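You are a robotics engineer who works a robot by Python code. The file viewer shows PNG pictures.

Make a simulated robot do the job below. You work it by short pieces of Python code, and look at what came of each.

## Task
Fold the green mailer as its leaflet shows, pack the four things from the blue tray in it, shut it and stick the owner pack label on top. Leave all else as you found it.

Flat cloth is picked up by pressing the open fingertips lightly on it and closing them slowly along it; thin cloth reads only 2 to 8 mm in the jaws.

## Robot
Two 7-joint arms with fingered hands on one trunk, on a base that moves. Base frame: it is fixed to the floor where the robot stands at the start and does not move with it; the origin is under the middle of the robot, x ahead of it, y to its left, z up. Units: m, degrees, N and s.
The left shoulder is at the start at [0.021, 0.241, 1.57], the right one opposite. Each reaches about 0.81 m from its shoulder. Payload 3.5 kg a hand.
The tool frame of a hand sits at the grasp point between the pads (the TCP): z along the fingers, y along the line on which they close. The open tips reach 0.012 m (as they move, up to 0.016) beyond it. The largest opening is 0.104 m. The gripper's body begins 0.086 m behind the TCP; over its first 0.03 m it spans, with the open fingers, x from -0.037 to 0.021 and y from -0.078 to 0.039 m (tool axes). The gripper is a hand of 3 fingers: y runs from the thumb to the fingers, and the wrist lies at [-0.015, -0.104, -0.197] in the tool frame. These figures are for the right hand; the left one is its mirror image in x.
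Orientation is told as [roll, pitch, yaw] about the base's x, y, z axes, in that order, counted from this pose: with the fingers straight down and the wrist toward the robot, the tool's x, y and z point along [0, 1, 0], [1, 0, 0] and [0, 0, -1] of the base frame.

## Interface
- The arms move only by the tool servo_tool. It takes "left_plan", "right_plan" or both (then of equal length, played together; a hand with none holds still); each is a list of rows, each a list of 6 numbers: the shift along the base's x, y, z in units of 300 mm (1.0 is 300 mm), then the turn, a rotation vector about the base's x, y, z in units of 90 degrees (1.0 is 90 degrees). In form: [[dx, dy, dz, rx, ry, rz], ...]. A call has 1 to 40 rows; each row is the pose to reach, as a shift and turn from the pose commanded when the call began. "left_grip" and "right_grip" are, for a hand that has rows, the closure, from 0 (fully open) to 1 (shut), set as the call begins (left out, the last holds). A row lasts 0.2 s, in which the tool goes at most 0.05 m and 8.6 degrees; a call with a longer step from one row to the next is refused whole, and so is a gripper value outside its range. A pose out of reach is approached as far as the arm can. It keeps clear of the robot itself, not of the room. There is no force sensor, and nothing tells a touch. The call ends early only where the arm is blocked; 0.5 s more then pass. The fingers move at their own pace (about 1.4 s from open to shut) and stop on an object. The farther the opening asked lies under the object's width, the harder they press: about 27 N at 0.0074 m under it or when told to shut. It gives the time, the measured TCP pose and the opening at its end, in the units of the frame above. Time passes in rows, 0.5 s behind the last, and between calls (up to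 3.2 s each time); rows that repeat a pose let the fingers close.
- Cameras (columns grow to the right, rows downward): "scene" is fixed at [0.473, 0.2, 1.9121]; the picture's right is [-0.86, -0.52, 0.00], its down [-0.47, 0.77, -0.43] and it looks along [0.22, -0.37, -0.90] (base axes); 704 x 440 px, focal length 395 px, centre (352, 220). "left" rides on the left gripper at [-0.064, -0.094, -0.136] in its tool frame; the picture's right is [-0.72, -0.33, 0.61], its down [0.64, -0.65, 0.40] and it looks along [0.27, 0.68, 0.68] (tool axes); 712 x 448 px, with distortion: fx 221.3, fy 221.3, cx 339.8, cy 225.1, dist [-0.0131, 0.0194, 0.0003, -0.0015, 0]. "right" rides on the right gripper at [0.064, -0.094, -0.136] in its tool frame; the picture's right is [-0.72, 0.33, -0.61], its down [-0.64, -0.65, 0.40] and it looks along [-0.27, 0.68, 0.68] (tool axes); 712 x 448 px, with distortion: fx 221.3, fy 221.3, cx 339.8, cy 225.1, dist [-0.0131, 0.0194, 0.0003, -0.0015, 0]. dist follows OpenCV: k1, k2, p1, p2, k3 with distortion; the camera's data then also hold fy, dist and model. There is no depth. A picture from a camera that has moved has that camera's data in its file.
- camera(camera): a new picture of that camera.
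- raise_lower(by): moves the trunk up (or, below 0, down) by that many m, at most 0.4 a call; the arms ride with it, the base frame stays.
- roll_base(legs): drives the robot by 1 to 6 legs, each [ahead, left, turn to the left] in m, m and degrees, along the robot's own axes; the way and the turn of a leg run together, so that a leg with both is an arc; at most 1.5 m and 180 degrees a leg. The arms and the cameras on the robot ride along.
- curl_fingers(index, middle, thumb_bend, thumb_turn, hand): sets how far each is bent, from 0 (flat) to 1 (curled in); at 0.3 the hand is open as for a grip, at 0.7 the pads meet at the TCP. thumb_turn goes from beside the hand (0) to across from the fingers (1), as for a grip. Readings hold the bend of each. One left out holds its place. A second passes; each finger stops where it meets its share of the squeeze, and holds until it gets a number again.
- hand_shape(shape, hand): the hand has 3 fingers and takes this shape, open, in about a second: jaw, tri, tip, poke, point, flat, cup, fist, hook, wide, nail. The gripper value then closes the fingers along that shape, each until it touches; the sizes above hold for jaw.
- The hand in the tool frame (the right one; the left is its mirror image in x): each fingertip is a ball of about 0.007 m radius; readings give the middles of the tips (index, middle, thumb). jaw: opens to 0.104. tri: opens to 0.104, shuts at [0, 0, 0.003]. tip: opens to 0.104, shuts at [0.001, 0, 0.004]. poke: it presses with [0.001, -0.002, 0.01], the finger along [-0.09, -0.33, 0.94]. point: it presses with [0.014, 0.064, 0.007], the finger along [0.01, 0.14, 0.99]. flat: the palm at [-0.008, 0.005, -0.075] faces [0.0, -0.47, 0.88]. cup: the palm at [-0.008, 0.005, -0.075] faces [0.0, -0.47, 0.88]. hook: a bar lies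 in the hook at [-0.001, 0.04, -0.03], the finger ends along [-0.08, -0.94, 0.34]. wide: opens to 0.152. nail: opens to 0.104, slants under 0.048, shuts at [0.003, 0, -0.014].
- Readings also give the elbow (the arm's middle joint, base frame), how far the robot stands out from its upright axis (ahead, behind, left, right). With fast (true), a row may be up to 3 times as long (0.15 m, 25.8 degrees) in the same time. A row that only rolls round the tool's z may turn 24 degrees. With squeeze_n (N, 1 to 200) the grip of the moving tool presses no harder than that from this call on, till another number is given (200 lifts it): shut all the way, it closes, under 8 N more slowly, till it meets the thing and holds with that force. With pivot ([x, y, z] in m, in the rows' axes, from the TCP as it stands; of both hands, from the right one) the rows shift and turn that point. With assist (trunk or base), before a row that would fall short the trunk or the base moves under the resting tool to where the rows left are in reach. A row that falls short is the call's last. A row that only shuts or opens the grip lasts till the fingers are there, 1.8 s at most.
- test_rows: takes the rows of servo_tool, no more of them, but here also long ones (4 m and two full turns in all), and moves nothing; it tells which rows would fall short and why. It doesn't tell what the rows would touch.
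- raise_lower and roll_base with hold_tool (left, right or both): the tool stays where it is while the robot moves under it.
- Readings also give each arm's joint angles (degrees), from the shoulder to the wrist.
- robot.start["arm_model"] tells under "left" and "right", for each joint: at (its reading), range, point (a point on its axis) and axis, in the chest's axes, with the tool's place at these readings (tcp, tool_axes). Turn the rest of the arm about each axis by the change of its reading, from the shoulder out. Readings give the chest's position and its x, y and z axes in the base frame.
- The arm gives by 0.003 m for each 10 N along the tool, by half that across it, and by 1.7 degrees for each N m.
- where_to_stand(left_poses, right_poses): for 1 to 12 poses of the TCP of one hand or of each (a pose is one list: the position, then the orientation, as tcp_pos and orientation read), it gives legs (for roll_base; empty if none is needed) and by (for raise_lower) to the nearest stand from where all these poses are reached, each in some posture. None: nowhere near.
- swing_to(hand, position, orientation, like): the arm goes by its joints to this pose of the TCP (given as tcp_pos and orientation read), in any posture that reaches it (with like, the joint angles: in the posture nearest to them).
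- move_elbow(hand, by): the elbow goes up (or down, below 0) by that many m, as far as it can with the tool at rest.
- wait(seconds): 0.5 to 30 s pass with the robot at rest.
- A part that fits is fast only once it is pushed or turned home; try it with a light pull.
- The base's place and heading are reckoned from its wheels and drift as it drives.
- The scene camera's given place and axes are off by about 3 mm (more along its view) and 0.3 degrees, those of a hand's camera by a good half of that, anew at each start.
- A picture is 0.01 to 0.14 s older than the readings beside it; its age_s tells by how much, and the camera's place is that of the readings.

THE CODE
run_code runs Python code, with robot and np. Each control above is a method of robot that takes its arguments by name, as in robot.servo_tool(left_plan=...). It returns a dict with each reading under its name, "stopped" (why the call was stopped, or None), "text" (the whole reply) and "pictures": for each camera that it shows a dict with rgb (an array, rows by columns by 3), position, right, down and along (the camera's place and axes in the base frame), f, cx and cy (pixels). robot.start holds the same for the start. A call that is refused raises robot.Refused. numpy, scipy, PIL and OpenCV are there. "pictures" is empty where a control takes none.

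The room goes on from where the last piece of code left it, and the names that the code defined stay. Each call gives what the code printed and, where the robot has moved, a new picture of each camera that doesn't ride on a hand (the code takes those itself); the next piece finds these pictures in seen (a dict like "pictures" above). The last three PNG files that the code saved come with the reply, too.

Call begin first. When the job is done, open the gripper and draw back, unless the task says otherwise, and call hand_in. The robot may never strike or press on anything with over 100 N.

Request:
begin()

```text
The code runs in /workdir/runs/start0.
time_s: 0.0
left_tcp_pos: [0.2801, -0.0461, 1.0641]
left_orientation: [0.0, 0.0, 0.1]
left_grip_width: 0.1035
left_shape: jaw
left_bend: [0.3, 0.3, 0.3, 0.97]
left_fingertips: [[-0.0054, 0.0577, 0.003], [0.0118, 0.0592, 0.0037], [0.0, -0.0596, 0.002]]
left_joint angles: [-0.4, -1.3, -59.3, 93.4, -33.3, -75.7, 62.2]
left_elbow: [0.0349, 0.211, 1.2702]
right_tcp_pos: [0.3478, -0.4191, 1.121]
right_orientation: [0.0, -0.1, 0.1]
right_grip_width: 0.1038
right_shape: jaw
right_bend: [0.3, 0.3, 0.3, 0.97]
right_fingertips: [[0.0051, 0.0582, 0.0031], [-0.0112, 0.0598, 0.0041], [-0.0001, -0.0588, 0.0013]]
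right_joint angles: [-22.5, 48.4, 3.5, 108.1, 36.6, -46.3, 15.4]
right_elbow: [-0.0309, -0.4646, 1.3764]
trunk travel left (down, up): [-0.664, 0.09]
robot x, y, heading: [0.0006, -0.0035, 0.2]
stands out: [0.423, 0.24, 0.303, 0.538]
chest position: [0.0005, 0.0008, 1.5708]
chest axes: [[1.0, 0.0, -0.0018], [0.0, 1.0, 0.0], [0.0018, 0.0, 1.0]]
at 0 s; pictures: scene
```

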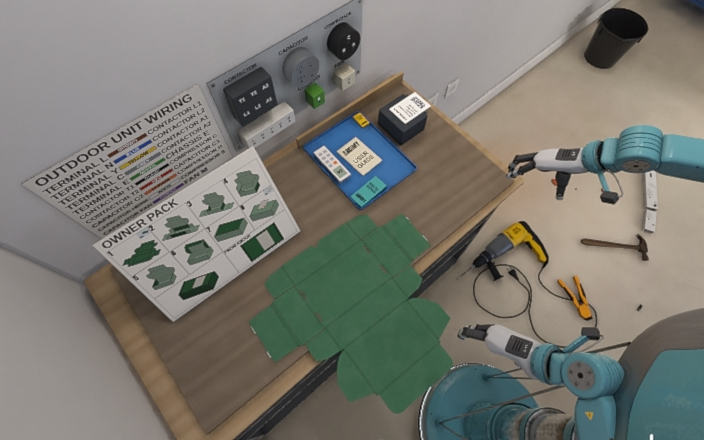

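```python
import numpy as np, cv2
from PIL import Image
print({k:(v if k!='pictures' else None) for k,v in robot.start.items() if k!='text'})
p=robot.start['pictures']['scene']
print({k:v for k,v in p.items() if k!='rgb'})
def save(p,name,s=2,box=None):
    im=Image.fromarray(p['rgb'])
    if box: im=im.crop(box)
    im=im.resize((int(im.width*s),int(im.height*s)),Image.BICUBIC); im.save(name)
save(p,'a.png',5,(80,130,320,330))
for c in ['left','right']:
    r=robot.camera(camera=c); q=r['pictures'][c]; save(q,c+'.png',2)
    print({k:v for k,v in q.items() if k!='rgb'})
```

```text
{'stopped': None, 'time_s': 0.0, 'left_tcp_pos': [0.2801, -0.0461, 1.0641], 'left_orientation': [0.0, 0.0, 0.1], 'left_grip_width': 0.1035, 'left_shape': 'jaw', 'left_bend': [0.3, 0.3, 0.3, 0.97], 'left_fingertips': [[-0.0054, 0.0577, 0.003], [0.0118, 0.0592, 0.0037], [0.0, -0.0596, 0.002]], 'left_joint angles': [-0.4, -1.3, -59.3, 93.4, -33.3, -75.7, 62.2], 'left_elbow': [0.0349, 0.211, 1.2702], 'right_tcp_pos': [0.3478, -0.4191, 1.121], 'right_orientation': [0.0, -0.1, 0.1], 'right_grip_width': 0.1038, 'right_shape': 'jaw', 'right_bend': [0.3, 0.3, 0.3, 0.97], 'right_fingertips': [[0.0051, 0.0582, 0.0031], [-0.0112, 0.0598, 0.0041], [-0.0001, -0.0588, 0.0013]], 'right_joint angles': [-22.5, 48.4, 3.5, 108.1, 36.6, -46.3, 15.4], 'right_elbow': [-0.0309, -0.4646, 1.3764], 'trunk travel left (down, up)': [-0.664, 0.09], 'robot x, y, heading': [0.0006, -0.0035, 0.2], 'stands out': [0.423, 0.24, 0.303, 0.538], 'chest position': [0.0005, 0.0008, 1.5708], 'chest axes': [[1.0, 0.0, -0.0018], [0.0, 1.0, 0.0], [0.0018, 0.0, 1.0]], 'pictures': None, 'arm_model': {'left': {'at': [-0.36, -1.27, -59.34, 93.42, -33.32, -75.71, 62.2], 'range': [[-66.0, 170.0], [-23.0, 147.0], [-147.0, 147.0], [2.0, 144.0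], [-164.0, 164.0], [-115.0, 115.0], [-172.0, 172.0]], 'point': [[0.02, 0.1735, 0.0], [0.02, 0.2405, 0.0], [0.0194, 0.2385, -0.0905], [0.0327, 0.2091, -0.3011], [0.0788, 0.1307, -0.323], [0.1753, -0.0316, -0.3087], [0.2084, -0.0316, -0.3526]], 'axis': [[0.0, -1.0, 0.0], [1.0, 0.0, -0.0064], [0.0064, 0.0221, 0.9997], [-0.8601, -0.5098, 0.0168], [-0.5095, 0.8572, -0.0754], [-0.7055, -0.4663, -0.5337], [-0.6032, -0.0003, 0.7976]], 'slides': [False, False, False, False, False, False, False], 'tcp': [0.28, -0.0466, -0.5058], 'tool_axes': [[-0.0001, 1.0, 0.0003], [1.0, 0.0001, 0.0017], [0.0017, 0.0003, -1.0]]}, 'right': {'at': [-22.46, 48.38, 3.55, 108.1, 36.63, -46.3, 15.43], 'range': [[-66.0, 170.0], [-23.0, 147.0], [-147.0, 147.0], [2.0, 144.0], [-164.0, 164.0], [-115.0, 115.0], [-172.0, 172.0]], 'point': [[0.02, -0.1735, 0.0], [0.02, -0.2405, 0.0], [-0.003, -0.3082, -0.0555], [-0.0295, -0.4672, -0.1949], [0.0586, -0.4707, -0.2263], [0.2427, -0.4342, -0.2511], [0.2758, -0.4342, -0.295]], 'axis': [[0.0, -1.0, 0.0], [-0.9242, 0.0, 0.382], [-0.2537, -0.7476, -0.6138], [0.2278, -0.6629, 0.7132], [0.9724, 0.1932, -0.131], [0.2132, -0.9636, 0.1616], [0.6032, -0.0003, -0.7976]], 'slides': [False, False, False, False, False, False, False], 'tcp': [0.3474, -0.4192, -0.4482], 'tool_axes': [[-0.001, 1.0, -0.0011], [1.0, 0.001, 0.0017], [0.0017, -0.0011, -1.0]]}}}
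{'position': array([0.473 , 0.2   , 1.9121]), 'right': array([-0.8557, -0.5175,  0.    ]), 'down': array([-0.4673,  0.7727, -0.4296]), 'along': array([ 0.2223, -0.3676, -0.903 ]), 'f': 394.7, 'cx': 352.0, 'cy': 220.0, 'age_s': 0.032}
{'position': array([ 0.1864, -0.1111,  1.1991]), 'right': array([-0.3258, -0.7196, -0.6132]), 'down': array([-0.6533,  0.6402, -0.4042]), 'along': array([ 0.6834,  0.2689, -0.6787]), 'f': 221.3, 'cx': 339.8, 'cy': 225.1, 'fy': 221.3, 'dist': array([-0.0131,  0.0194,  0.0003, -0.0015,  0.    ]), 'model': 'radial', 'age_s': 0.049}
{'position': array([ 0.2526, -0.3554,  1.2575]), 'right': array([ 0.327 , -0.7191,  0.6131]), 'down': array([-0.6522, -0.6413, -0.4042]), 'along': array([ 0.6838, -0.2676, -0.6788]), 'f': 221.3, 'cx': 339.8, 'cy': 225.1, 'fy': 221.3, 'dist': array([-0.0131,  0.0194,  0.0003, -0.0015,  0.    ]), 'model': 'radial', 'age_s': 0.036}
at 0 s; pictures: a.png, left.png, right.png
```

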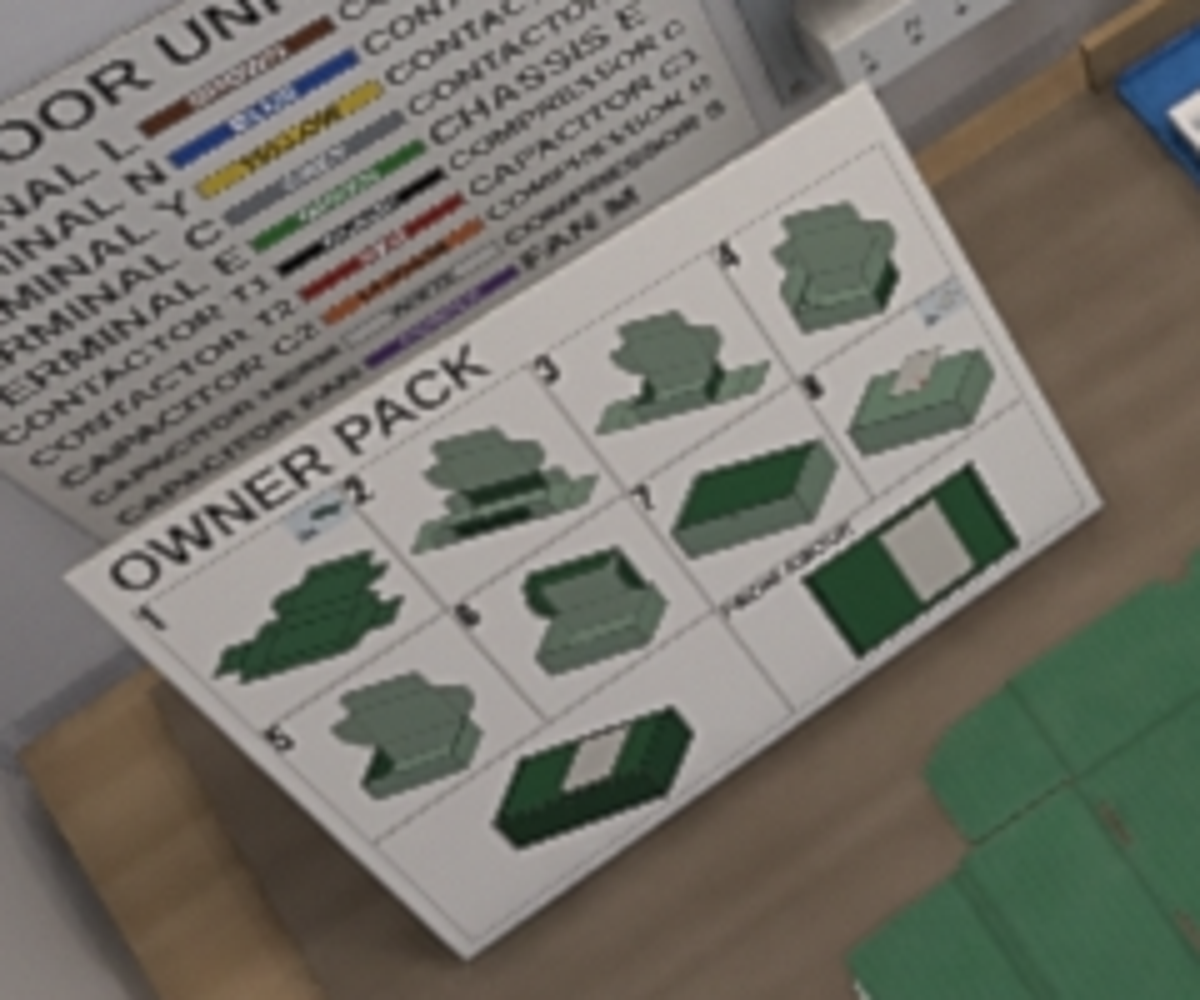

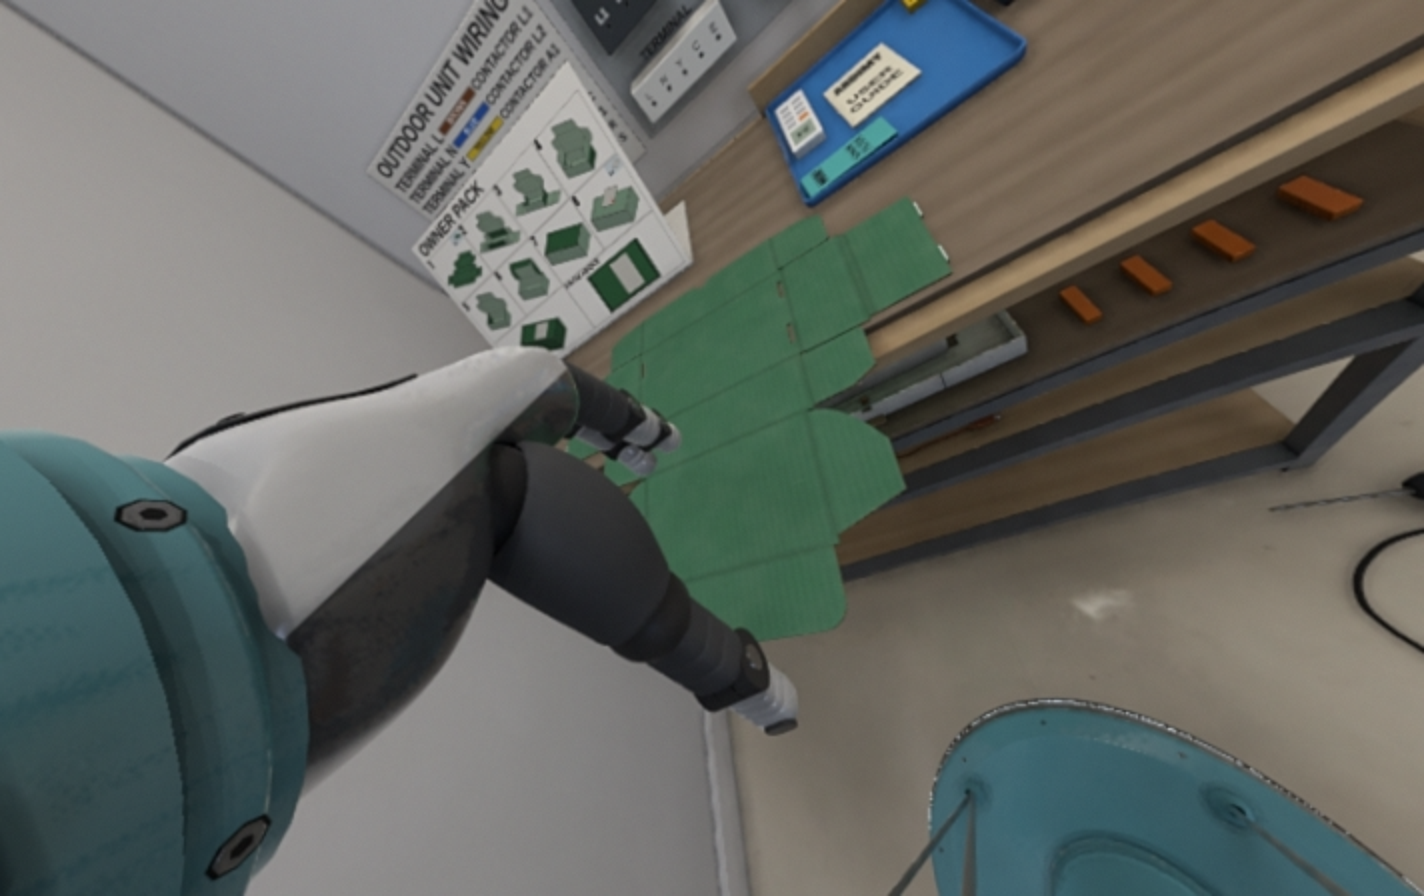

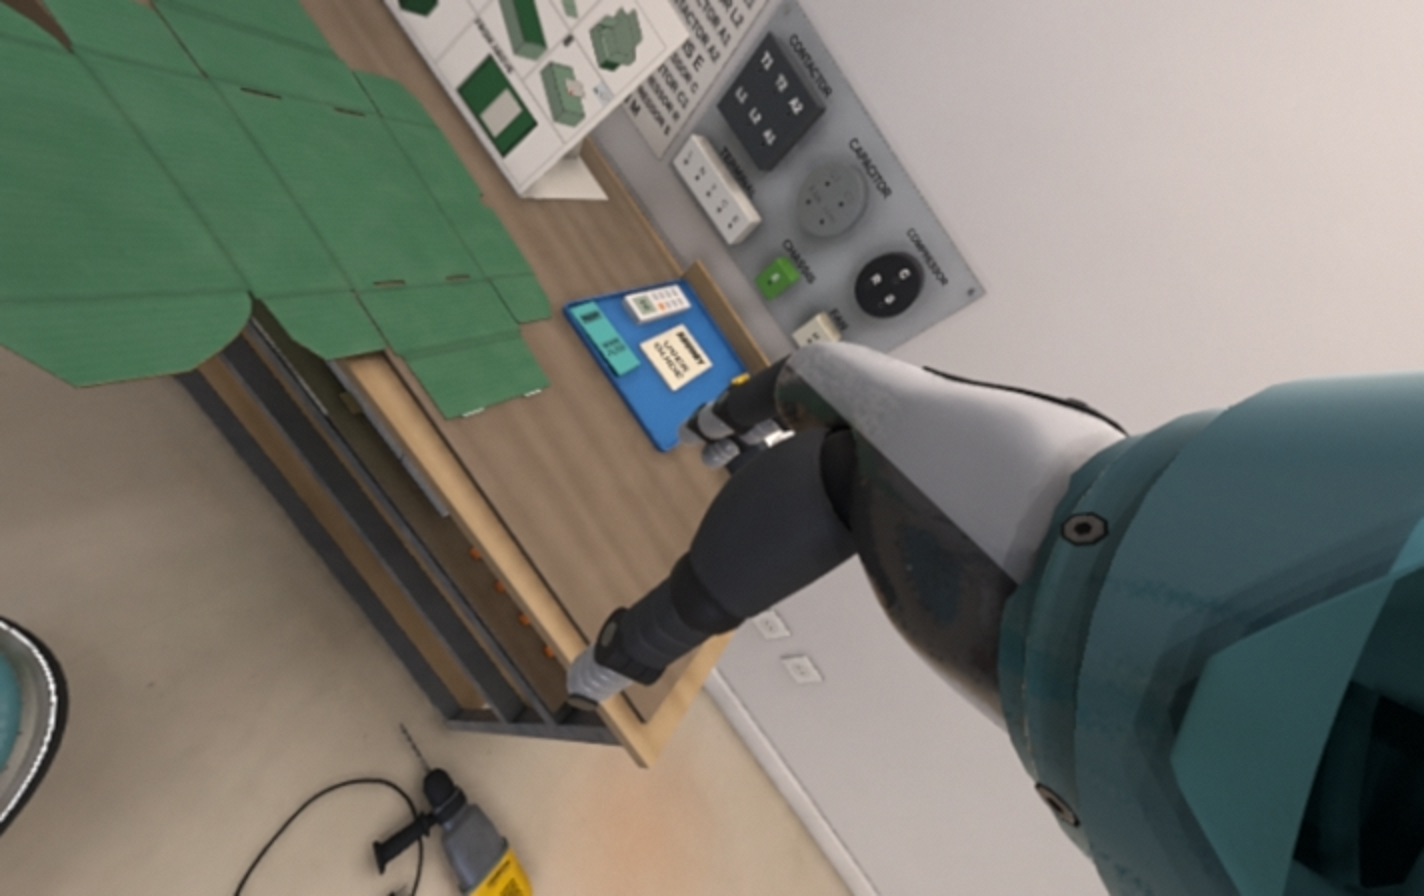

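```python
from scipy.spatial.transform import Rotation as Rot
def ray(p,u,v):
    fy=p.get('fy',p['f'])
    if 'dist' in p:
        K=np.array([[p['f'],0,p['cx']],[0,fy,p['cy']],[0,0,1]])
        x,y=cv2.undistortPoints(np.array([[[u,v]]],float),K,np.array(p['dist'],float))[0,0]
    else: x,y=(u-p['cx'])/p['f'],(v-p['cy'])/fy
    d=np.array(p['right'])*x+np.array(p['down'])*y+np.array(p['along'])
    return np.array(p['position']),d/np.linalg.norm(d)
def onz(p,u,v,z):
    o,d=ray(p,u,v); return o+d*(z-o[2])/d[2]
def proj(p,P):
    P=np.asarray(P,float); q=P-np.array(p['position'])
    Z=q@np.array(p['along']); Zs=np.where(Z>1e-4,Z,np.nan)
    x=q@np.array(p['right'])/Zs; y=q@np.array(p['down'])/Zs
    if 'dist' in p:
        k1,k2,p1,p2,k3=p['dist']; r2=x*x+y*y; g=1+k1*r2+k2*r2*r2+k3*r2**3
        x,y=x*g+2*p1*x*y+p2*(r2+2*x*x), y*g+p1*(r2+2*y*y)+2*p2*x*y
    return np.stack([p['cx']+p['f']*x,p['cy']+p.get('fy',p['f'])*y],-1)
def tri(*obs):
    A=np.zeros((3,3));b=np.zeros(3);rs=[ray(*o) for o in obs]
    for o,d in rs:
        M=np.eye(3)-np.outer(d,d);A+=M;b+=M@o
    X=np.linalg.solve(A,b)
    return X,[round(float(np.linalg.norm(np.cross(X-o,d))),4) for o,d in rs]
def ortho(p,z,x0,x1,y0,y1,res=0.001,grid=0.05,name=None):
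    # picture up = +x, picture left = +y
    xs=np.arange(x1,x0,-res); ys=np.arange(y1,y0,-res)
    X,Y=np.meshgrid(xs,ys,indexing='ij')
    uv=proj(p,np.stack([X,Y,np.full_like(X,z)],-1)); uv=np.nan_to_num(uv,nan=-10).astype(np.float32)
    im=cv2.remap(p['rgb'],uv[...,0],uv[...,1],cv2.INTER_CUBIC).copy()
    if grid:
        ov=im.copy()
        for x in np.arange(np.ceil(x0/grid)*grid,x1,grid):
            r=int(round((x1-x)/res)); cv2.line(ov,(0,r),(im.shape[1],r),(255,255,0),1); cv2.putText(im,'%.2f'%x,(2,r-2),0,0.4,(255,0,0),1);cv2.putText(ov,'%.2f'%x,(2,r-2),0,0.4,(255,0,0),1)
        for y in np.arange(np.ceil(y0/grid)*grid,y1,grid):
            c=int(round((y1-y)/res)); cv2.line(ov,(c,0),(c,im.shape[0]),(255,255,0),1); cv2.putText(im,'%.2f'%y,(c+2,12),0,0.4,(255,0,0),1);cv2.putText(ov,'%.2f'%y,(c+2,12),0,0.4,(255,0,0),1)
        im=cv2.addWeighted(im,0.75,ov,0.25,0)
    if name: Image.fromarray(im).save(name)
    return im
S0=robot.start['pictures']['scene']
L0=robot.camera(camera='left')['pictures']['left'];R0=robot.camera(camera='right')['pictures']['right']
# tray corner, side wall corners
print(tri((S0,403,213),(L0,912/2,197/2),(R0,549/2,388/2)))
print(tri((S0,430,246),(L0,950/2,273/2),(R0,446/2,419/2)))
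save(S0,'a.png',4,(230,190,480,430))
```

```text
(array([ 0.61603186, -0.34018238,  0.82833868]), [0.0029, 0.0026, 0.0034])
(array([ 0.49780519, -0.28787643,  0.82842172]), [0.0013, 0.0025, 0.0017])
at 0 s; pictures: a.png
```

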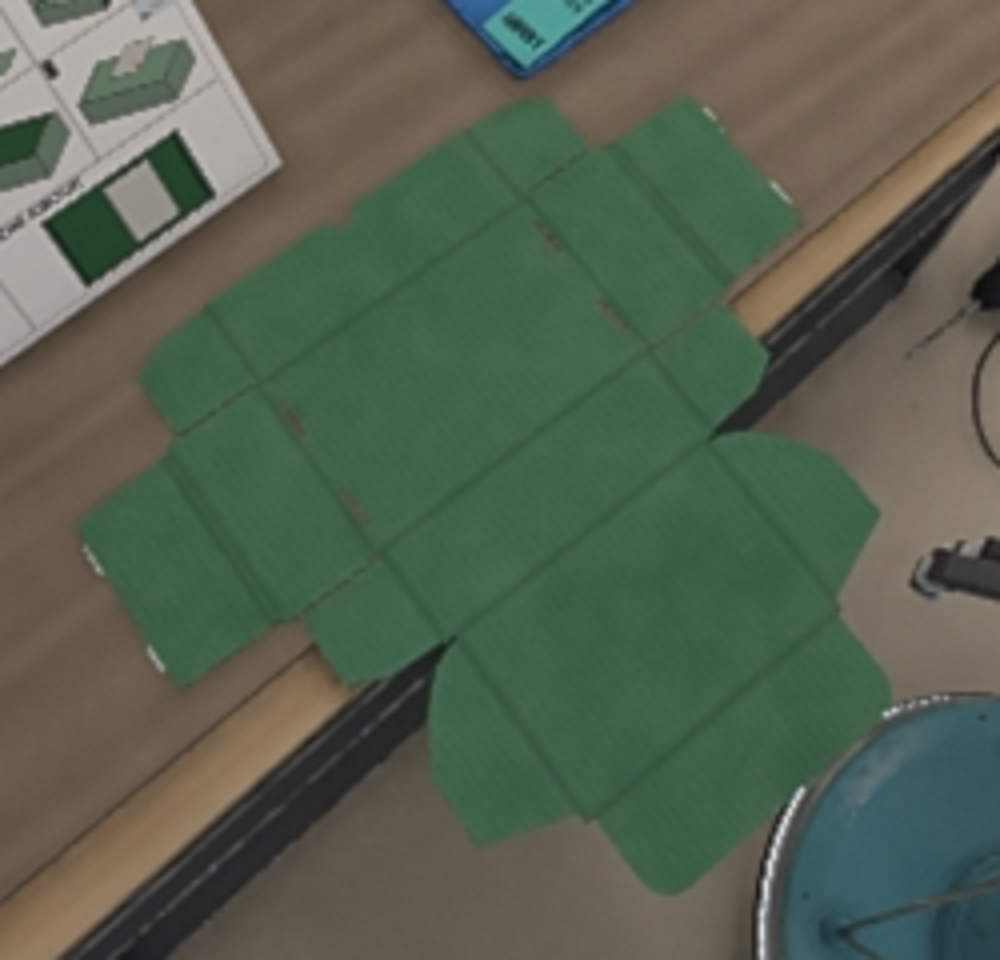

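```python
ortho(S0,0.828,0.15,1.15,-0.95,0.55,0.001,0.05,'a.png');
ortho(L0,0.828,0.15,0.95,-0.75,0.35,0.001,0.05,'b.png');
ortho(R0,0.828,0.15,0.95,-0.75,0.35,0.001,0.05,'c.png');
```

```text
at 0 s; pictures: a.png, b.png, c.png
```

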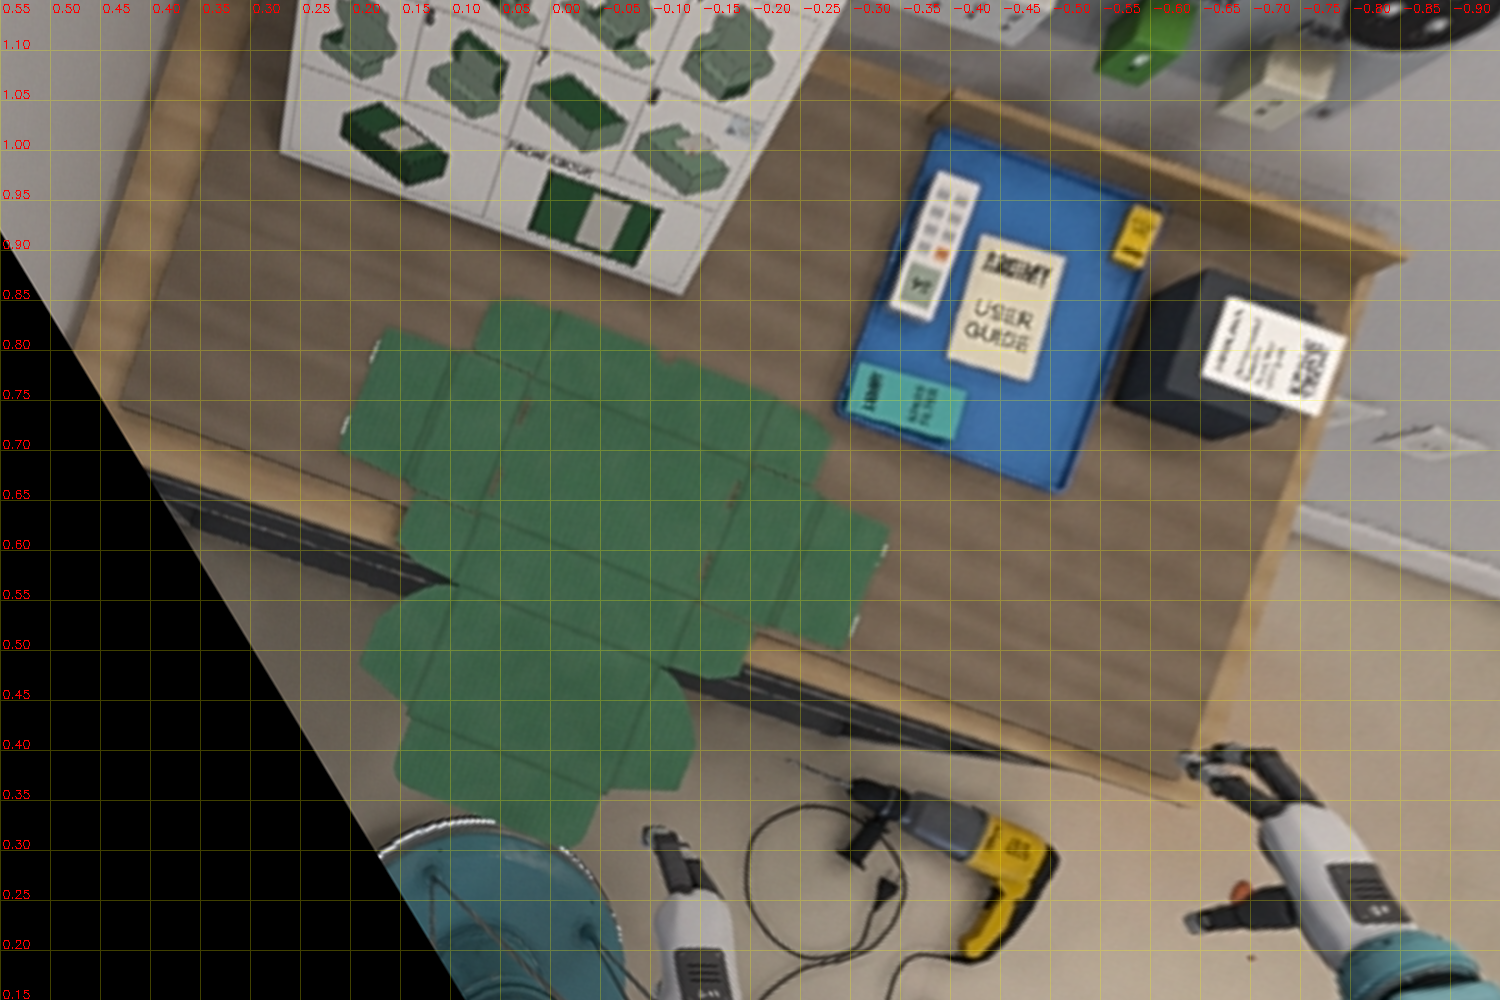

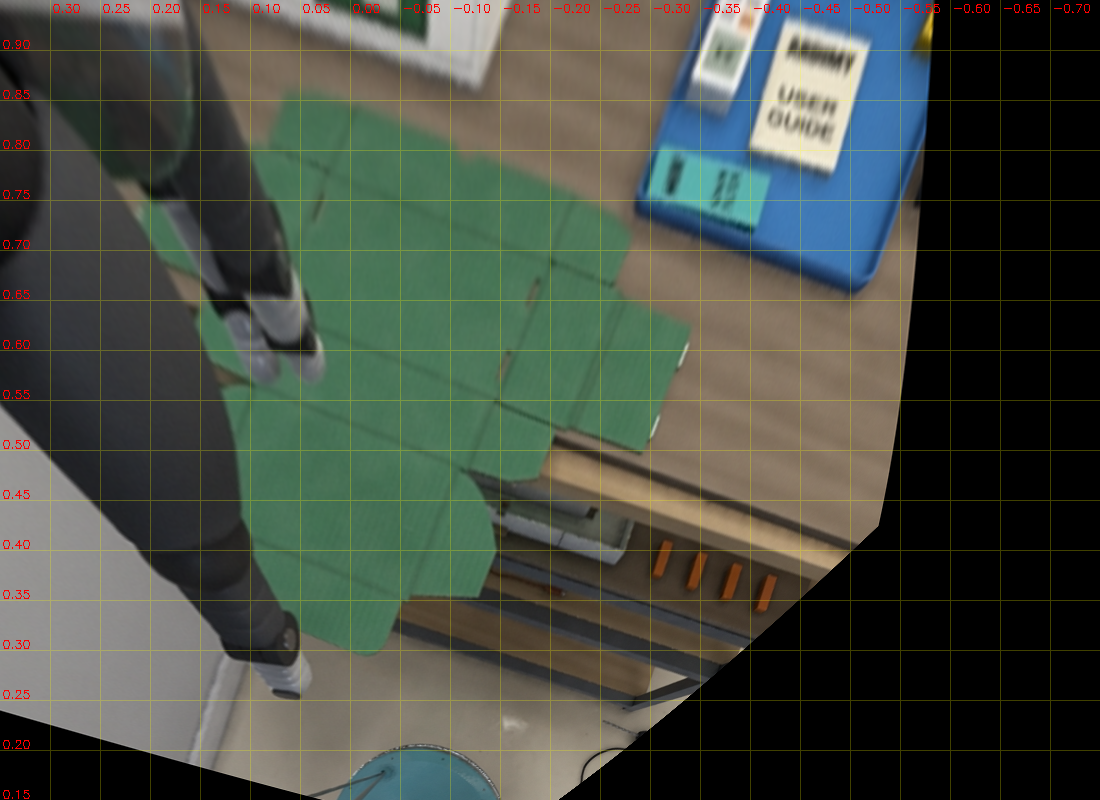

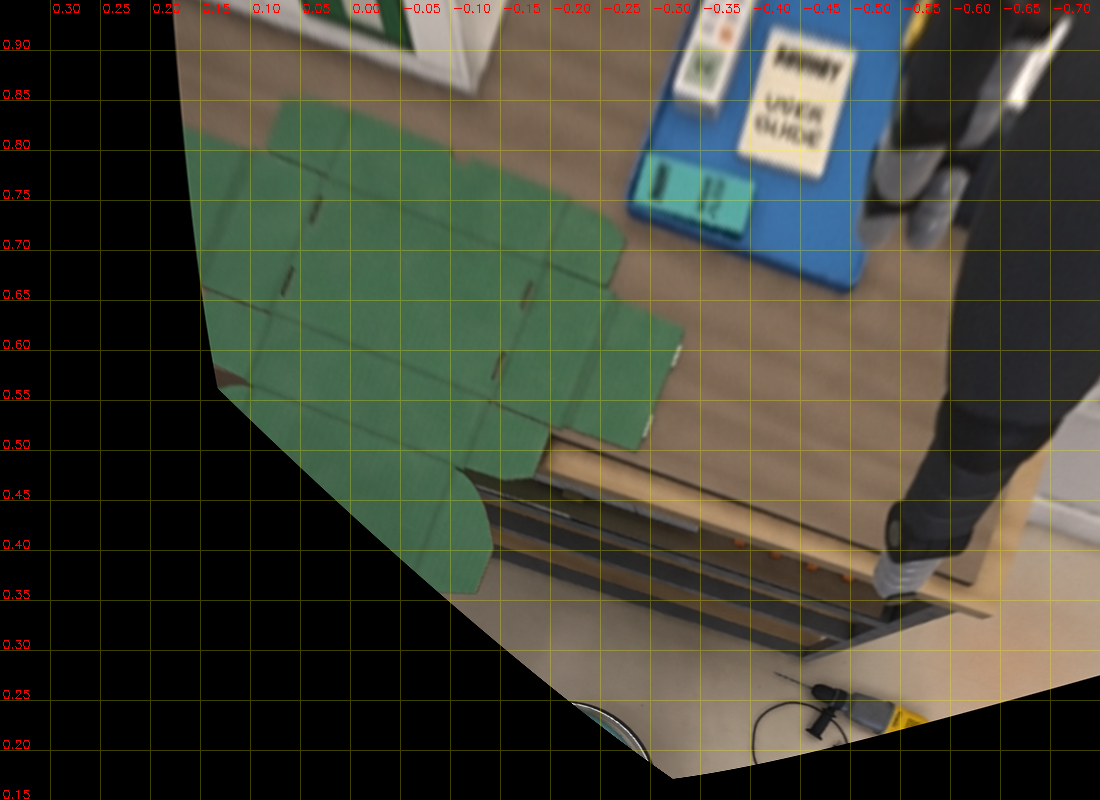

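```python
ortho(S0,0.0,-0.8,1.2,-1.6,0.7,0.002,0.1,'a.png');
print(robot.start['text'] if 'text' in robot.start else '')
```

```text
time_s: 0.0
left_tcp_pos: [0.2801, -0.0461, 1.0641]
left_orientation: [0.0, 0.0, 0.1]
left_grip_width: 0.1035
left_shape: jaw
left_bend: [0.3, 0.3, 0.3, 0.97]
left_fingertips: [[-0.0054, 0.0577, 0.003], [0.0118, 0.0592, 0.0037], [0.0, -0.0596, 0.002]]
left_joint angles: [-0.4, -1.3, -59.3, 93.4, -33.3, -75.7, 62.2]
left_elbow: [0.0349, 0.211, 1.2702]
right_tcp_pos: [0.3478, -0.4191, 1.121]
right_orientation: [0.0, -0.1, 0.1]
right_grip_width: 0.1038
right_shape: jaw
right_bend: [0.3, 0.3, 0.3, 0.97]
right_fingertips: [[0.0051, 0.0582, 0.0031], [-0.0112, 0.0598, 0.0041], [-0.0001, -0.0588, 0.0013]]
right_joint angles: [-22.5, 48.4, 3.5, 108.1, 36.6, -46.3, 15.4]
right_elbow: [-0.0309, -0.4646, 1.3764]
trunk travel left (down, up): [-0.664, 0.09]
robot x, y, heading: [0.0006, -0.0035, 0.2]
stands out: [0.423, 0.24, 0.303, 0.538]
chest position: [0.0005, 0.0008, 1.5708]
chest axes: [[1.0, 0.0, -0.0018], [0.0, 1.0, 0.0], [0.0018, 0.0, 1.0]]
at 0 s; pictures: a.png
```

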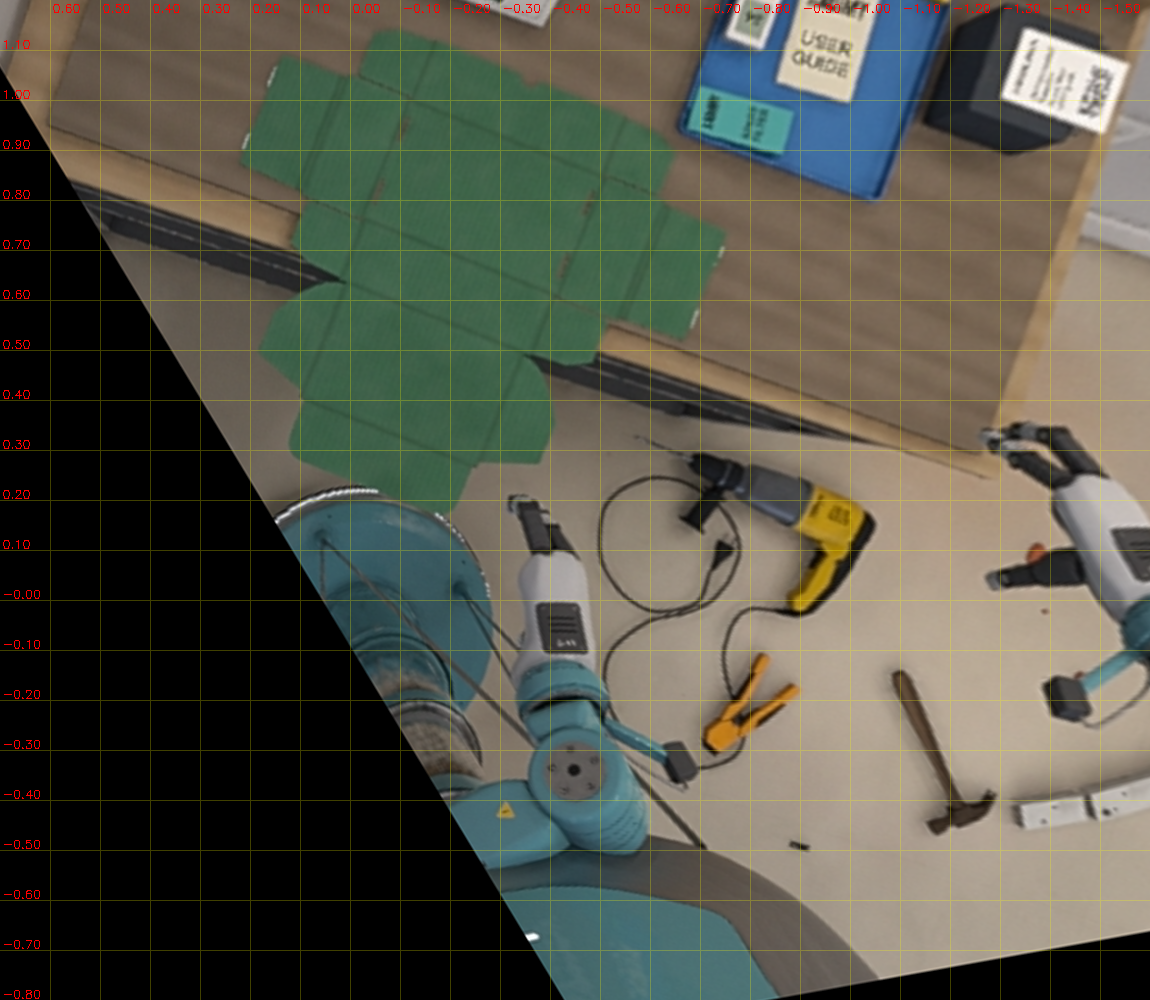

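```python
TH=-17.8
RB=Rot.from_euler('z',TH,degrees=True).as_matrix()   # bench->base
R0m=np.array([[0,1,0],[1,0,0],[0,0,-1.]]).T
def eul(r,p,y): return Rot.from_euler('xyz',[r,p,y],degrees=True).as_matrix()@R0m
def toeul(R): return Rot.from_matrix(R@R0m.T).as_euler('xyz',degrees=True)
def rot(ax,a):
    ax={'x':[1,0,0],'y':[0,1,0],'z':[0,0,1]}[ax] if isinstance(ax,str) else ax
    ax=np.array(ax,float); return Rot.from_rotvec(ax/np.linalg.norm(ax)*np.radians(a)).as_matrix()
A=lambda *a: np.array(a,float)
def pb(p):
    q=dict(p)
    for k in ['position','right','down','along']: q[k]=RB.T@np.array(p[k])
    return q
last=dict(robot.start); cmd={}
def meas(h):
    return RB.T@np.array(last[h+'_tcp_pos']), RB.T@eul(*last[h+'_orientation'])
def sync(hs=('left','right')):
    for h in hs: cmd[h]=meas(h)
sync()
def upd(r):
    global last
    last.update({k:v for k,v in r.items() if k!='pictures'})
    if r.get('stopped'): print('STOPPED:',r['stopped'])
    return r
def st(hs=('left','right')):
    if isinstance(hs,str): hs=[hs]
    for h in hs:
        p,R=meas(h); cp,cR=cmd[h]
        print(h,'pos',p.round(4),'rpy',toeul(R).round(1),'err mm',((p-cp)*1000).round(1),'deg',round(np.degrees(Rot.from_matrix(R@cR.T).magnitude()),1),'w',last[h+'_grip_width'],'J',last[h+'_joint angles'],'elb',(RB.T@np.array(last[h+'_elbow'])).round(2))
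def cam(c,name=None,s=2,box=None):
    r=upd(robot.camera(camera=c)); p=pb(r['pictures'][c])
    if name: save(p,name,s,box)
    return p
def interp(p0,R0_,p1,R1,v,w,n=None):
    rv=Rot.from_matrix(R1@R0_.T).as_rotvec()
    if n is None: n=max(1,int(np.ceil(np.linalg.norm(p1-p0)/v-1e-6)),int(np.ceil(np.degrees(np.linalg.norm(rv))/w-1e-6)))
    return [(p0+(p1-p0)*k/n, Rot.from_rotvec(rv*k/n).as_matrix()@R0_) for k in range(1,n+1)]
def dense(h,wps,v=0.03,w=7,start=None):
    p,R=start or cmd[h]; out=[]
    for q in wps:
        if isinstance(q,tuple): p1,R1=q
        else: p1,R1=q,None
        p1=p if p1 is None else np.array(p1,float); R1=R if R1 is None else R1
        out+=interp(p,R,p1,R1,v,w); p,R=p1,R1
    return out
def rows(h,poses):
    p0,Rr=cmd[h]
    return [[*map(float,RB@(p-p0)/0.3),*map(float,RB@Rot.from_matrix(R@Rr.T).as_rotvec()/(np.pi/2))] for p,R in poses]
def play(L=None,Rr=None,lg=None,rg=None,**kw):
    P={h:list(x) for h,x in (('left',L),('right',Rr)) if x}
    n=max(len(x) for x in P.values())
    for h in P: P[h]+= [P[h][-1]]*(n-len(P[h]))
    for i in range(0,n,40):
        a={h+'_plan':rows(h,P[h][i:i+40]) for h in P}
        if i==0:
            if lg is not None: a['left_grip']=lg
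            if rg is not None: a['right_grip']=rg
        r=upd(robot.servo_tool(**a,**kw))
        for h in P: cmd[h]=P[h][min(i+39,n-1)]
        bad=r.get('stopped')
        extra=[l for l in r['text'].split('\n') if any(w in l for w in ('short','block','reach'))]
        if extra: print(extra)
        if bad or extra:
            sync(list(P)); return False
    return True
def go(h,*wps,v=0.03,w=7,g=None,**kw):
    ps=dense(h,wps,v,w)
    return play(L=ps,lg=g,**kw) if h=='left' else play(Rr=ps,rg=g,**kw)
def rel(h,dx=0,dy=0,dz=0,**kw): return go(h,cmd[h][0]+A(dx,dy,dz),**kw)
def grip(h,g,**kw): return go(h,cmd[h][0],g=g,**kw)
def test(h,*wps,v=0.04,w=8):
    ps=dense(h,wps,v,w)
    if len(ps)>40: ps=[ps[int(i)] for i in np.linspace(0,len(ps)-1,40)]
    r=robot.test_rows(**{h+'_plan':rows(h,ps)}); return r['text']
def swing(h,p,R,like=None):
    a=dict(hand=h,position=[float(x) for x in RB@np.array(p)],orientation=[float(x) for x in toeul(RB@R)])
    if like is not None: a['like']=list(like)
    r=upd(robot.swing_to(**a)); sync([h]); return r
def lift(by,**kw):
    r=upd(robot.raise_lower(by=by,**kw)); sync(); return r
def roll(*legs,**kw):
    r=upd(robot.roll_base(legs=[list(map(float,l)) for l in legs],**kw)); sync(); return r
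def base():
    x,y,hd=last['robot x, y, heading']; print('robot (bench)',(RB.T@A(x,y,0))[:2].round(3),round(hd-TH,1),'chest',(RB.T@np.array(last['chest position'])).round(3),last['chest axes'],last['trunk travel left (down, up)'])
def shape(h,s): return upd(robot.hand_shape(shape=s,hand=h))
def curl(h,**kw): return upd(robot.curl_fingers(hand=h,**kw))
def tips(h):
    p,R=meas(h); return np.array([p+R@np.array(t) for t in last[h+'_fingertips']])
r=roll([0,0,-18.0]); print(r['text']); base(); st()
S=cam('scene'); ortho(S,0.828,0.2,1.3,-0.6,0.8,0.001,0.05,'a.png');
```

```text
time_s: 1.5
left_tcp_pos: [0.2527, -0.13, 1.063]
left_orientation: [0.1, 0.0, -18.0]
left_grip_width: 0.1035
left_shape: jaw
left_bend: [0.3, 0.3, 0.3, 0.97]
left_fingertips: [[-0.0054, 0.0577, 0.003], [0.0118, 0.0592, 0.0037], [0.0, -0.0596, 0.002]]
left_joint angles: [-0.4, -1.3, -59.3, 93.4, -33.3, -75.7, 62.2]
left_elbow: [0.0949, 0.1862, 1.2661]
right_tcp_pos: [0.2024, -0.5061, 1.1213]
right_orientation: [0.0, -0.1, -17.8]
right_grip_width: 0.1038
right_shape: jaw
right_bend: [0.3, 0.3, 0.3, 0.97]
right_fingertips: [[0.0051, 0.0582, 0.0031], [-0.0112, 0.0598, 0.0041], [-0.0001, -0.0588, 0.0013]]
right_joint angles: [-22.5, 48.4, 3.6, 108.1, 36.6, -46.3, 15.4]
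right_elbow: [-0.1714, -0.4343, 1.3741]
trunk travel left (down, up): [-0.664, 0.09]
robot x, y, heading: [0.0019, -0.0028, -17.8]
stands out: [0.424, 0.24, 0.303, 0.538]
chest position: [0.0015, 0.0008, 1.5703]
chest axes: [[0.9516, -0.3074, -0.002], [0.3074, 0.9516, -0.0002], [0.002, -0.0004, 1.0]]
robot (bench) [ 0.003 -0.002] 0.0 chest [1.00e-03 1.00e-03 1.57e+00] [[0.9516, -0.3074, -0.002], [0.3074, 0.9516, -0.0002], [0.002, -0.0004, 1.0]] [-0.664, 0.09]
left pos [ 0.2803 -0.0465  1.063 ] rpy [ 0.1  0.  -0.2] err mm [0. 0. 0.] deg 0.0 w 0.1035 J [-0.4, -1.3, -59.3, 93.4, -33.3, -75.7, 62.2] elb [0.03 0.21 1.27]
right pos [ 0.3474 -0.42    1.1213] rpy [ 0.  -0.1 -0. ] err mm [0. 0. 0.] deg 0.0 w 0.1038 J [-22.5, 48.4, 3.6, 108.1, 36.6, -46.3, 15.4] elb [-0.03 -0.47  1.37]
at 2 s; pictures: scene, a.png
```

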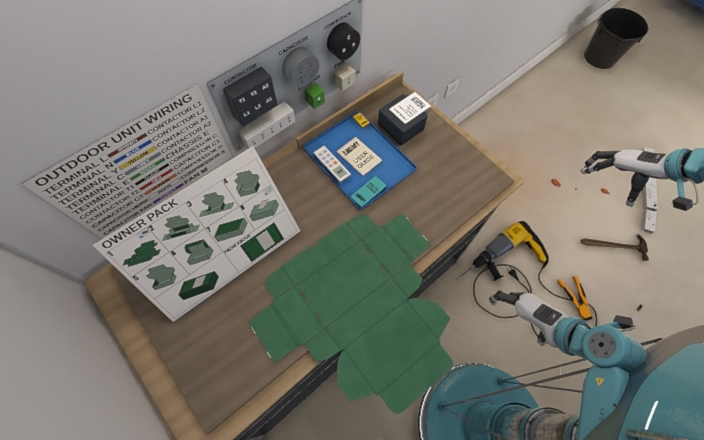

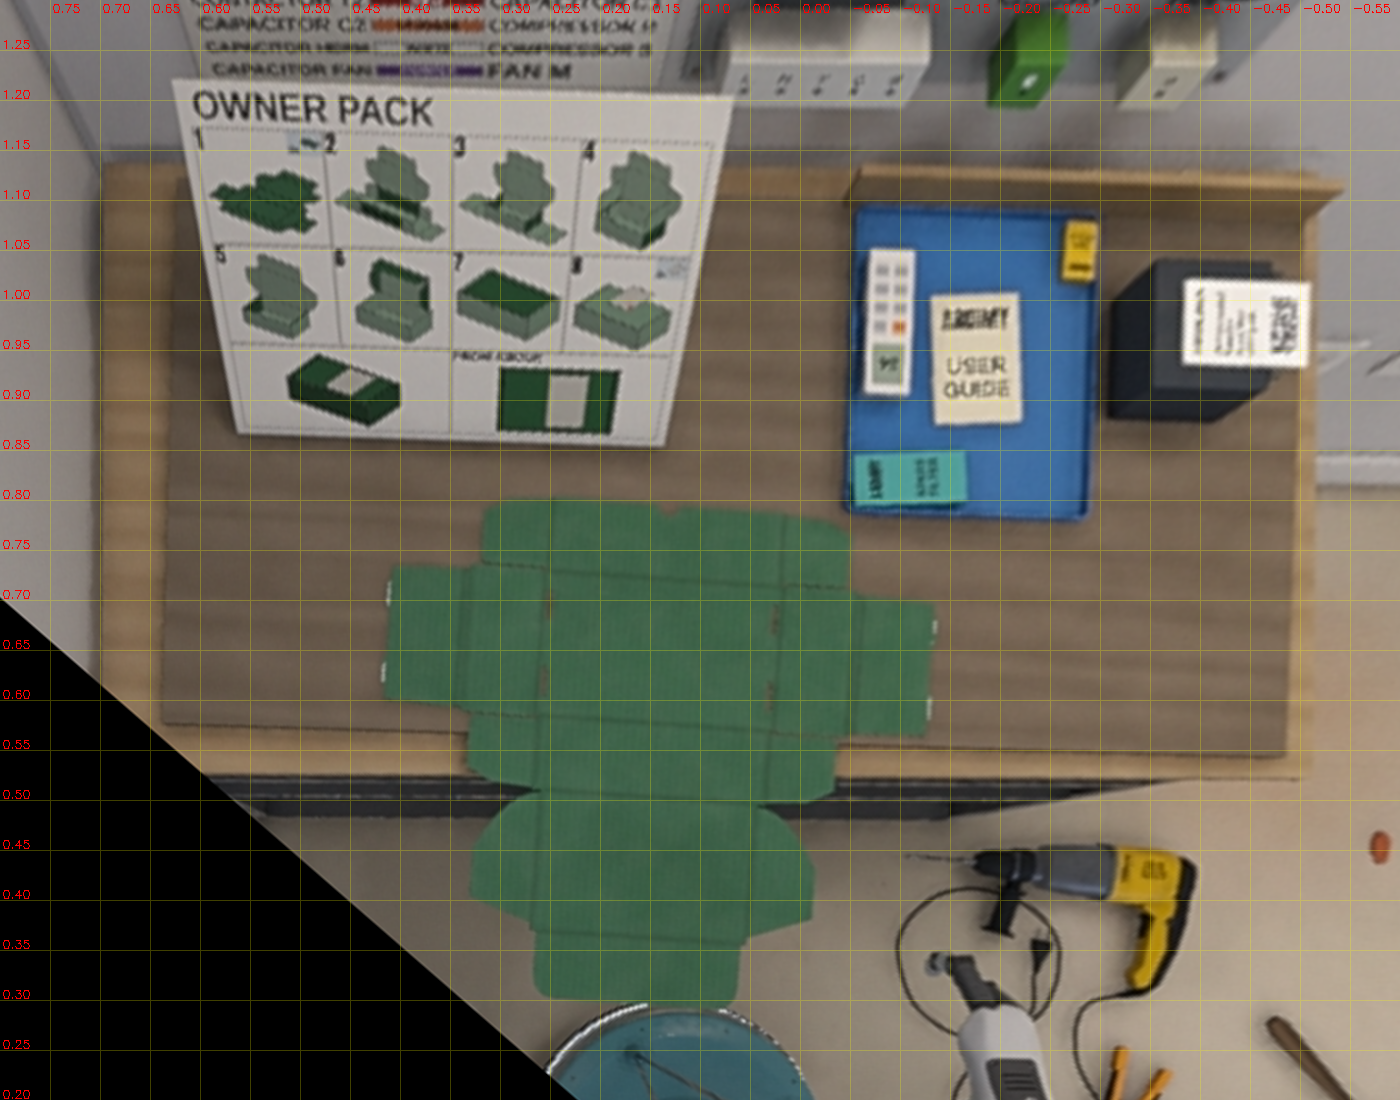

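```python
S0b,L0b,R0b=pb(S0),pb(L0),pb(R0)
TR=tri((S0b,253,146.5),(L0b,570/2,60/2)); BR=tri((S0b,300,230.5),(L0b,692/2,262/2),(R0b,523/2,196/2)); TL=tri((S0b,92.5,245.5),(L0b,411/2,246/2))
print(TR,BR,TL)
CT={}
for h in ['left','right']:
    q=cam(h); p,R=meas(h)
    CT[h]=(R.T@(q['position']-p), R.T@np.stack([q['right'],q['down'],q['along']],1))
    print(CT[h])
def campose(h,pos,look,rollv=0):
    al=np.array(look,float)-pos; al/=np.linalg.norm(al)
    rt=np.cross(al,A(0,0,1)); rt/=np.linalg.norm(rt); dn=np.cross(al,rt)
    Rc=rot(al,rollv)@np.stack([rt,dn,al],1)
    R=Rc@CT[h][1].T
    return np.array(pos)-R@CT[h][0],R
for h in ['left','right']:
  for rv in (-60,-30,0,30,60):
    p,R=campose(h,A(0.66,0.35,1.12),A(0.92,0.35,0.96),rv); print(h,rv,p.round(3),toeul(R).round(0))
```

```text
(array([1.00152487, 0.13178993, 1.09441668]), [0.0013, 0.0013]) (array([0.85208182, 0.1385618 , 0.83351755]), [0.0004, 0.0013, 0.0012]) (array([1.01010094, 0.55320679, 1.10203928]), [0.0019, 0.0019])
(array([-0.06491903, -0.09438535, -0.13561351]), array([[-0.72053676,  0.63920039,  0.26878777],
       [-0.32539864, -0.65405336,  0.68300235],
       [ 0.61234336,  0.40461623,  0.67917016]]))
(array([ 0.06465026, -0.09477368, -0.13636562]), array([[-0.71872886, -0.64030603, -0.27066272],
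       [ 0.32583078, -0.65414554,  0.68248407],
       [-0.61413225,  0.40245891,  0.67889219]]))
left -60 [0.802 0.317 1.018] [-85.  19.  50.]
left -30 [0.794 0.328 1.006] [-67.   1.  38.]
left 0 [0.79  0.344 0.999] [-44. -11.  19.]
left 30 [0.791 0.363 1.001] [-18. -15.  -3.]
left 60 [0.797 0.377 1.01 ] [  7.  -9. -24.]
right -60 [0.797 0.324 1.009] [-7. -9. 24.]
right -30 [0.792 0.338 1.   ] [ 19. -15.   3.]
right 0 [0.791 0.356 0.999] [ 45. -12. -19.]
right 30 [0.795 0.373 1.006] [ 67.   1. -38.]
right 60 [0.803 0.383 1.019] [ 86.  19. -50.]
at 2 s; pictures: none, as the robot has not moved
```

```python
roll([0.04,0.14,0]); base()
print(test('left',(A(0.45,0.35,1.15),eul(0,0,0))))
ok=go('left',(A(0.40,0.25,1.15),eul(0,0,0)),(A(0.5,0.42,1.15),eul(-10,-15,0)),v=0.04); st()
lift(-0.12); base(); st()
print(test('left',(A(0.76,0.45,1.05),eul(-15,-20,5))))
```

```text
robot (bench) [0.042 0.142] 0.1 chest [0.04  0.141 1.571] [[0.9518, -0.3067, -0.0015], [0.3067, 0.9518, 0.0011], [0.0011, -0.0015, 1.0]] [-0.664, 0.09]
every row is in reach
left fingertips at the last pose, as now bent (base frame): [[0.589, 0.174, 1.146], [0.595, 0.189, 1.145], [0.479, 0.215, 1.147]]
left pos [0.4982 0.4211 1.1485] rpy [-10.2 -14.9   0.2] err mm [-1.8  1.1 -1.5] deg 0.3 w 0.1037 J [1.7, 42.9, -23.5, 104.8, 16.7, -37.9, 41.3] elb [0.09 0.58 1.34]
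right pos [ 0.3871 -0.2777  1.1212] rpy [ 0.  -0.1 -0. ] err mm [ 0.3  0.1 -0.7] deg 0.1 w 0.1038 J [-22.5, 48.4, 3.5, 108.1, 36.6, -46.3, 15.4] elb [ 0.01 -0.33  1.37]
robot (bench) [0.042 0.142] 0.1 chest [0.044 0.142 1.45 ] [[0.9517, -0.3066, -0.0127], [0.3067, 0.9518, 0.0], [0.0121, -0.0039, 0.9999]] [-0.544, 0.21]
left pos [0.4993 0.4214 1.0285] rpy [-10.  -14.9   0.4] err mm [0. 0. 0.] deg 0.0 w 0.1037 J [-1.0, 37.6, -16.4, 105.7, 19.7, -40.2, 31.9] elb [0.09 0.56 1.21]
right pos [ 0.3867 -0.2774  1.001 ] rpy [ 0.  -0.1 -0. ] err mm [0. 0. 0.] deg 0.0 w 0.1038 J [-23.1, 49.5, 3.4, 108.8, 36.3, -45.4, 17.0] elb [ 0.01 -0.33  1.26]
left hand would fall short: row 7 (row 7: the arm is stretched; short by 0.023 m and 1.0 degrees; the last pose is in reach with the trunk moved by -0.15 m; with assist the robot looks for a place from which the rows are in reach)
left fingertips at the last pose, as now bent (base frame): [[0.914, 0.177, 1.069], [0.92, 0.192, 1.065], [0.808, 0.208, 1.029]]
at 8 s; pictures: scene
```

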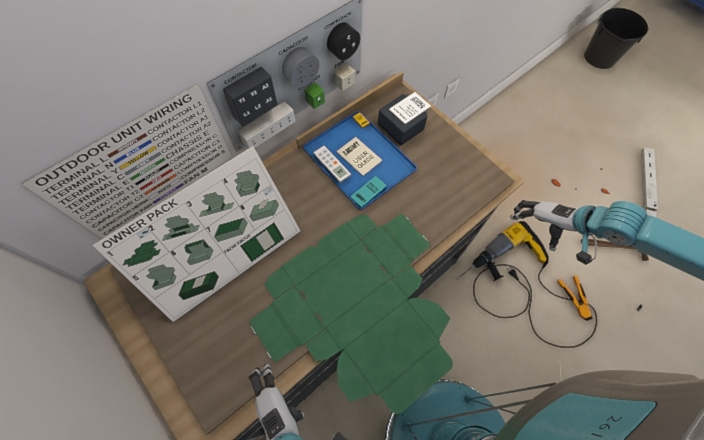

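```python
lift(-0.13,hold_tool='both'); base(); st()
roll([0.06,0,0]); base()
print(test('left',(A(0.79,0.45,1.04),eul(-15,-20,5))))
go('left',(A(0.76,0.45,1.04),eul(-15,-20,5))); st('left')
L=cam('left','a.png',2)
```

```text
robot (bench) [0.042 0.142] 0.1 chest [0.059 0.141 1.32 ] [[0.9504, -0.3062, -0.0546], [0.3067, 0.9518, 0.0], [0.0519, -0.0168, 0.9985]] [-0.414, 0.34]
left pos [0.4993 0.4212 1.029 ] rpy [-10.1 -15.    0.4] err mm [0. 0. 0.] deg 0.0 w 0.1037 J [4.5, 46.2, -8.3, 126.8, 29.0, -61.8, 37.2] elb [0.11 0.6  1.11]
right pos [ 0.3869 -0.2775  1.0005] rpy [ 0.  -0.1 -0. ] err mm [0. 0. 0.] deg 0.0 w 0.1038 J [-33.5, 58.2, 27.6, 128.3, 48.8, -60.8, 22.5] elb [ 0.01 -0.36  1.19]
robot (bench) [0.101 0.14 ] 0.0 chest [0.12  0.142 1.32 ] [[0.9503, -0.3062, -0.0555], [0.3067, 0.9518, 0.0], [0.0529, -0.017, 0.9985]] [-0.414, 0.34]
every row is in reach
left fingertips at the last pose, as now bent (base frame): [[0.94, 0.168, 1.058], [0.947, 0.183, 1.054], [0.835, 0.199, 1.017]]
left pos [0.7584 0.449  1.0407] rpy [-15.1 -19.9   4.5] err mm [-1.6 -1.   0.7] deg 0.6 w 0.1037 J [40.5, 32.0, -20.3, 77.4, 38.1, -46.7, 17.6] elb [0.32 0.53 1.13]
at 14 s; pictures: scene, a.png
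```

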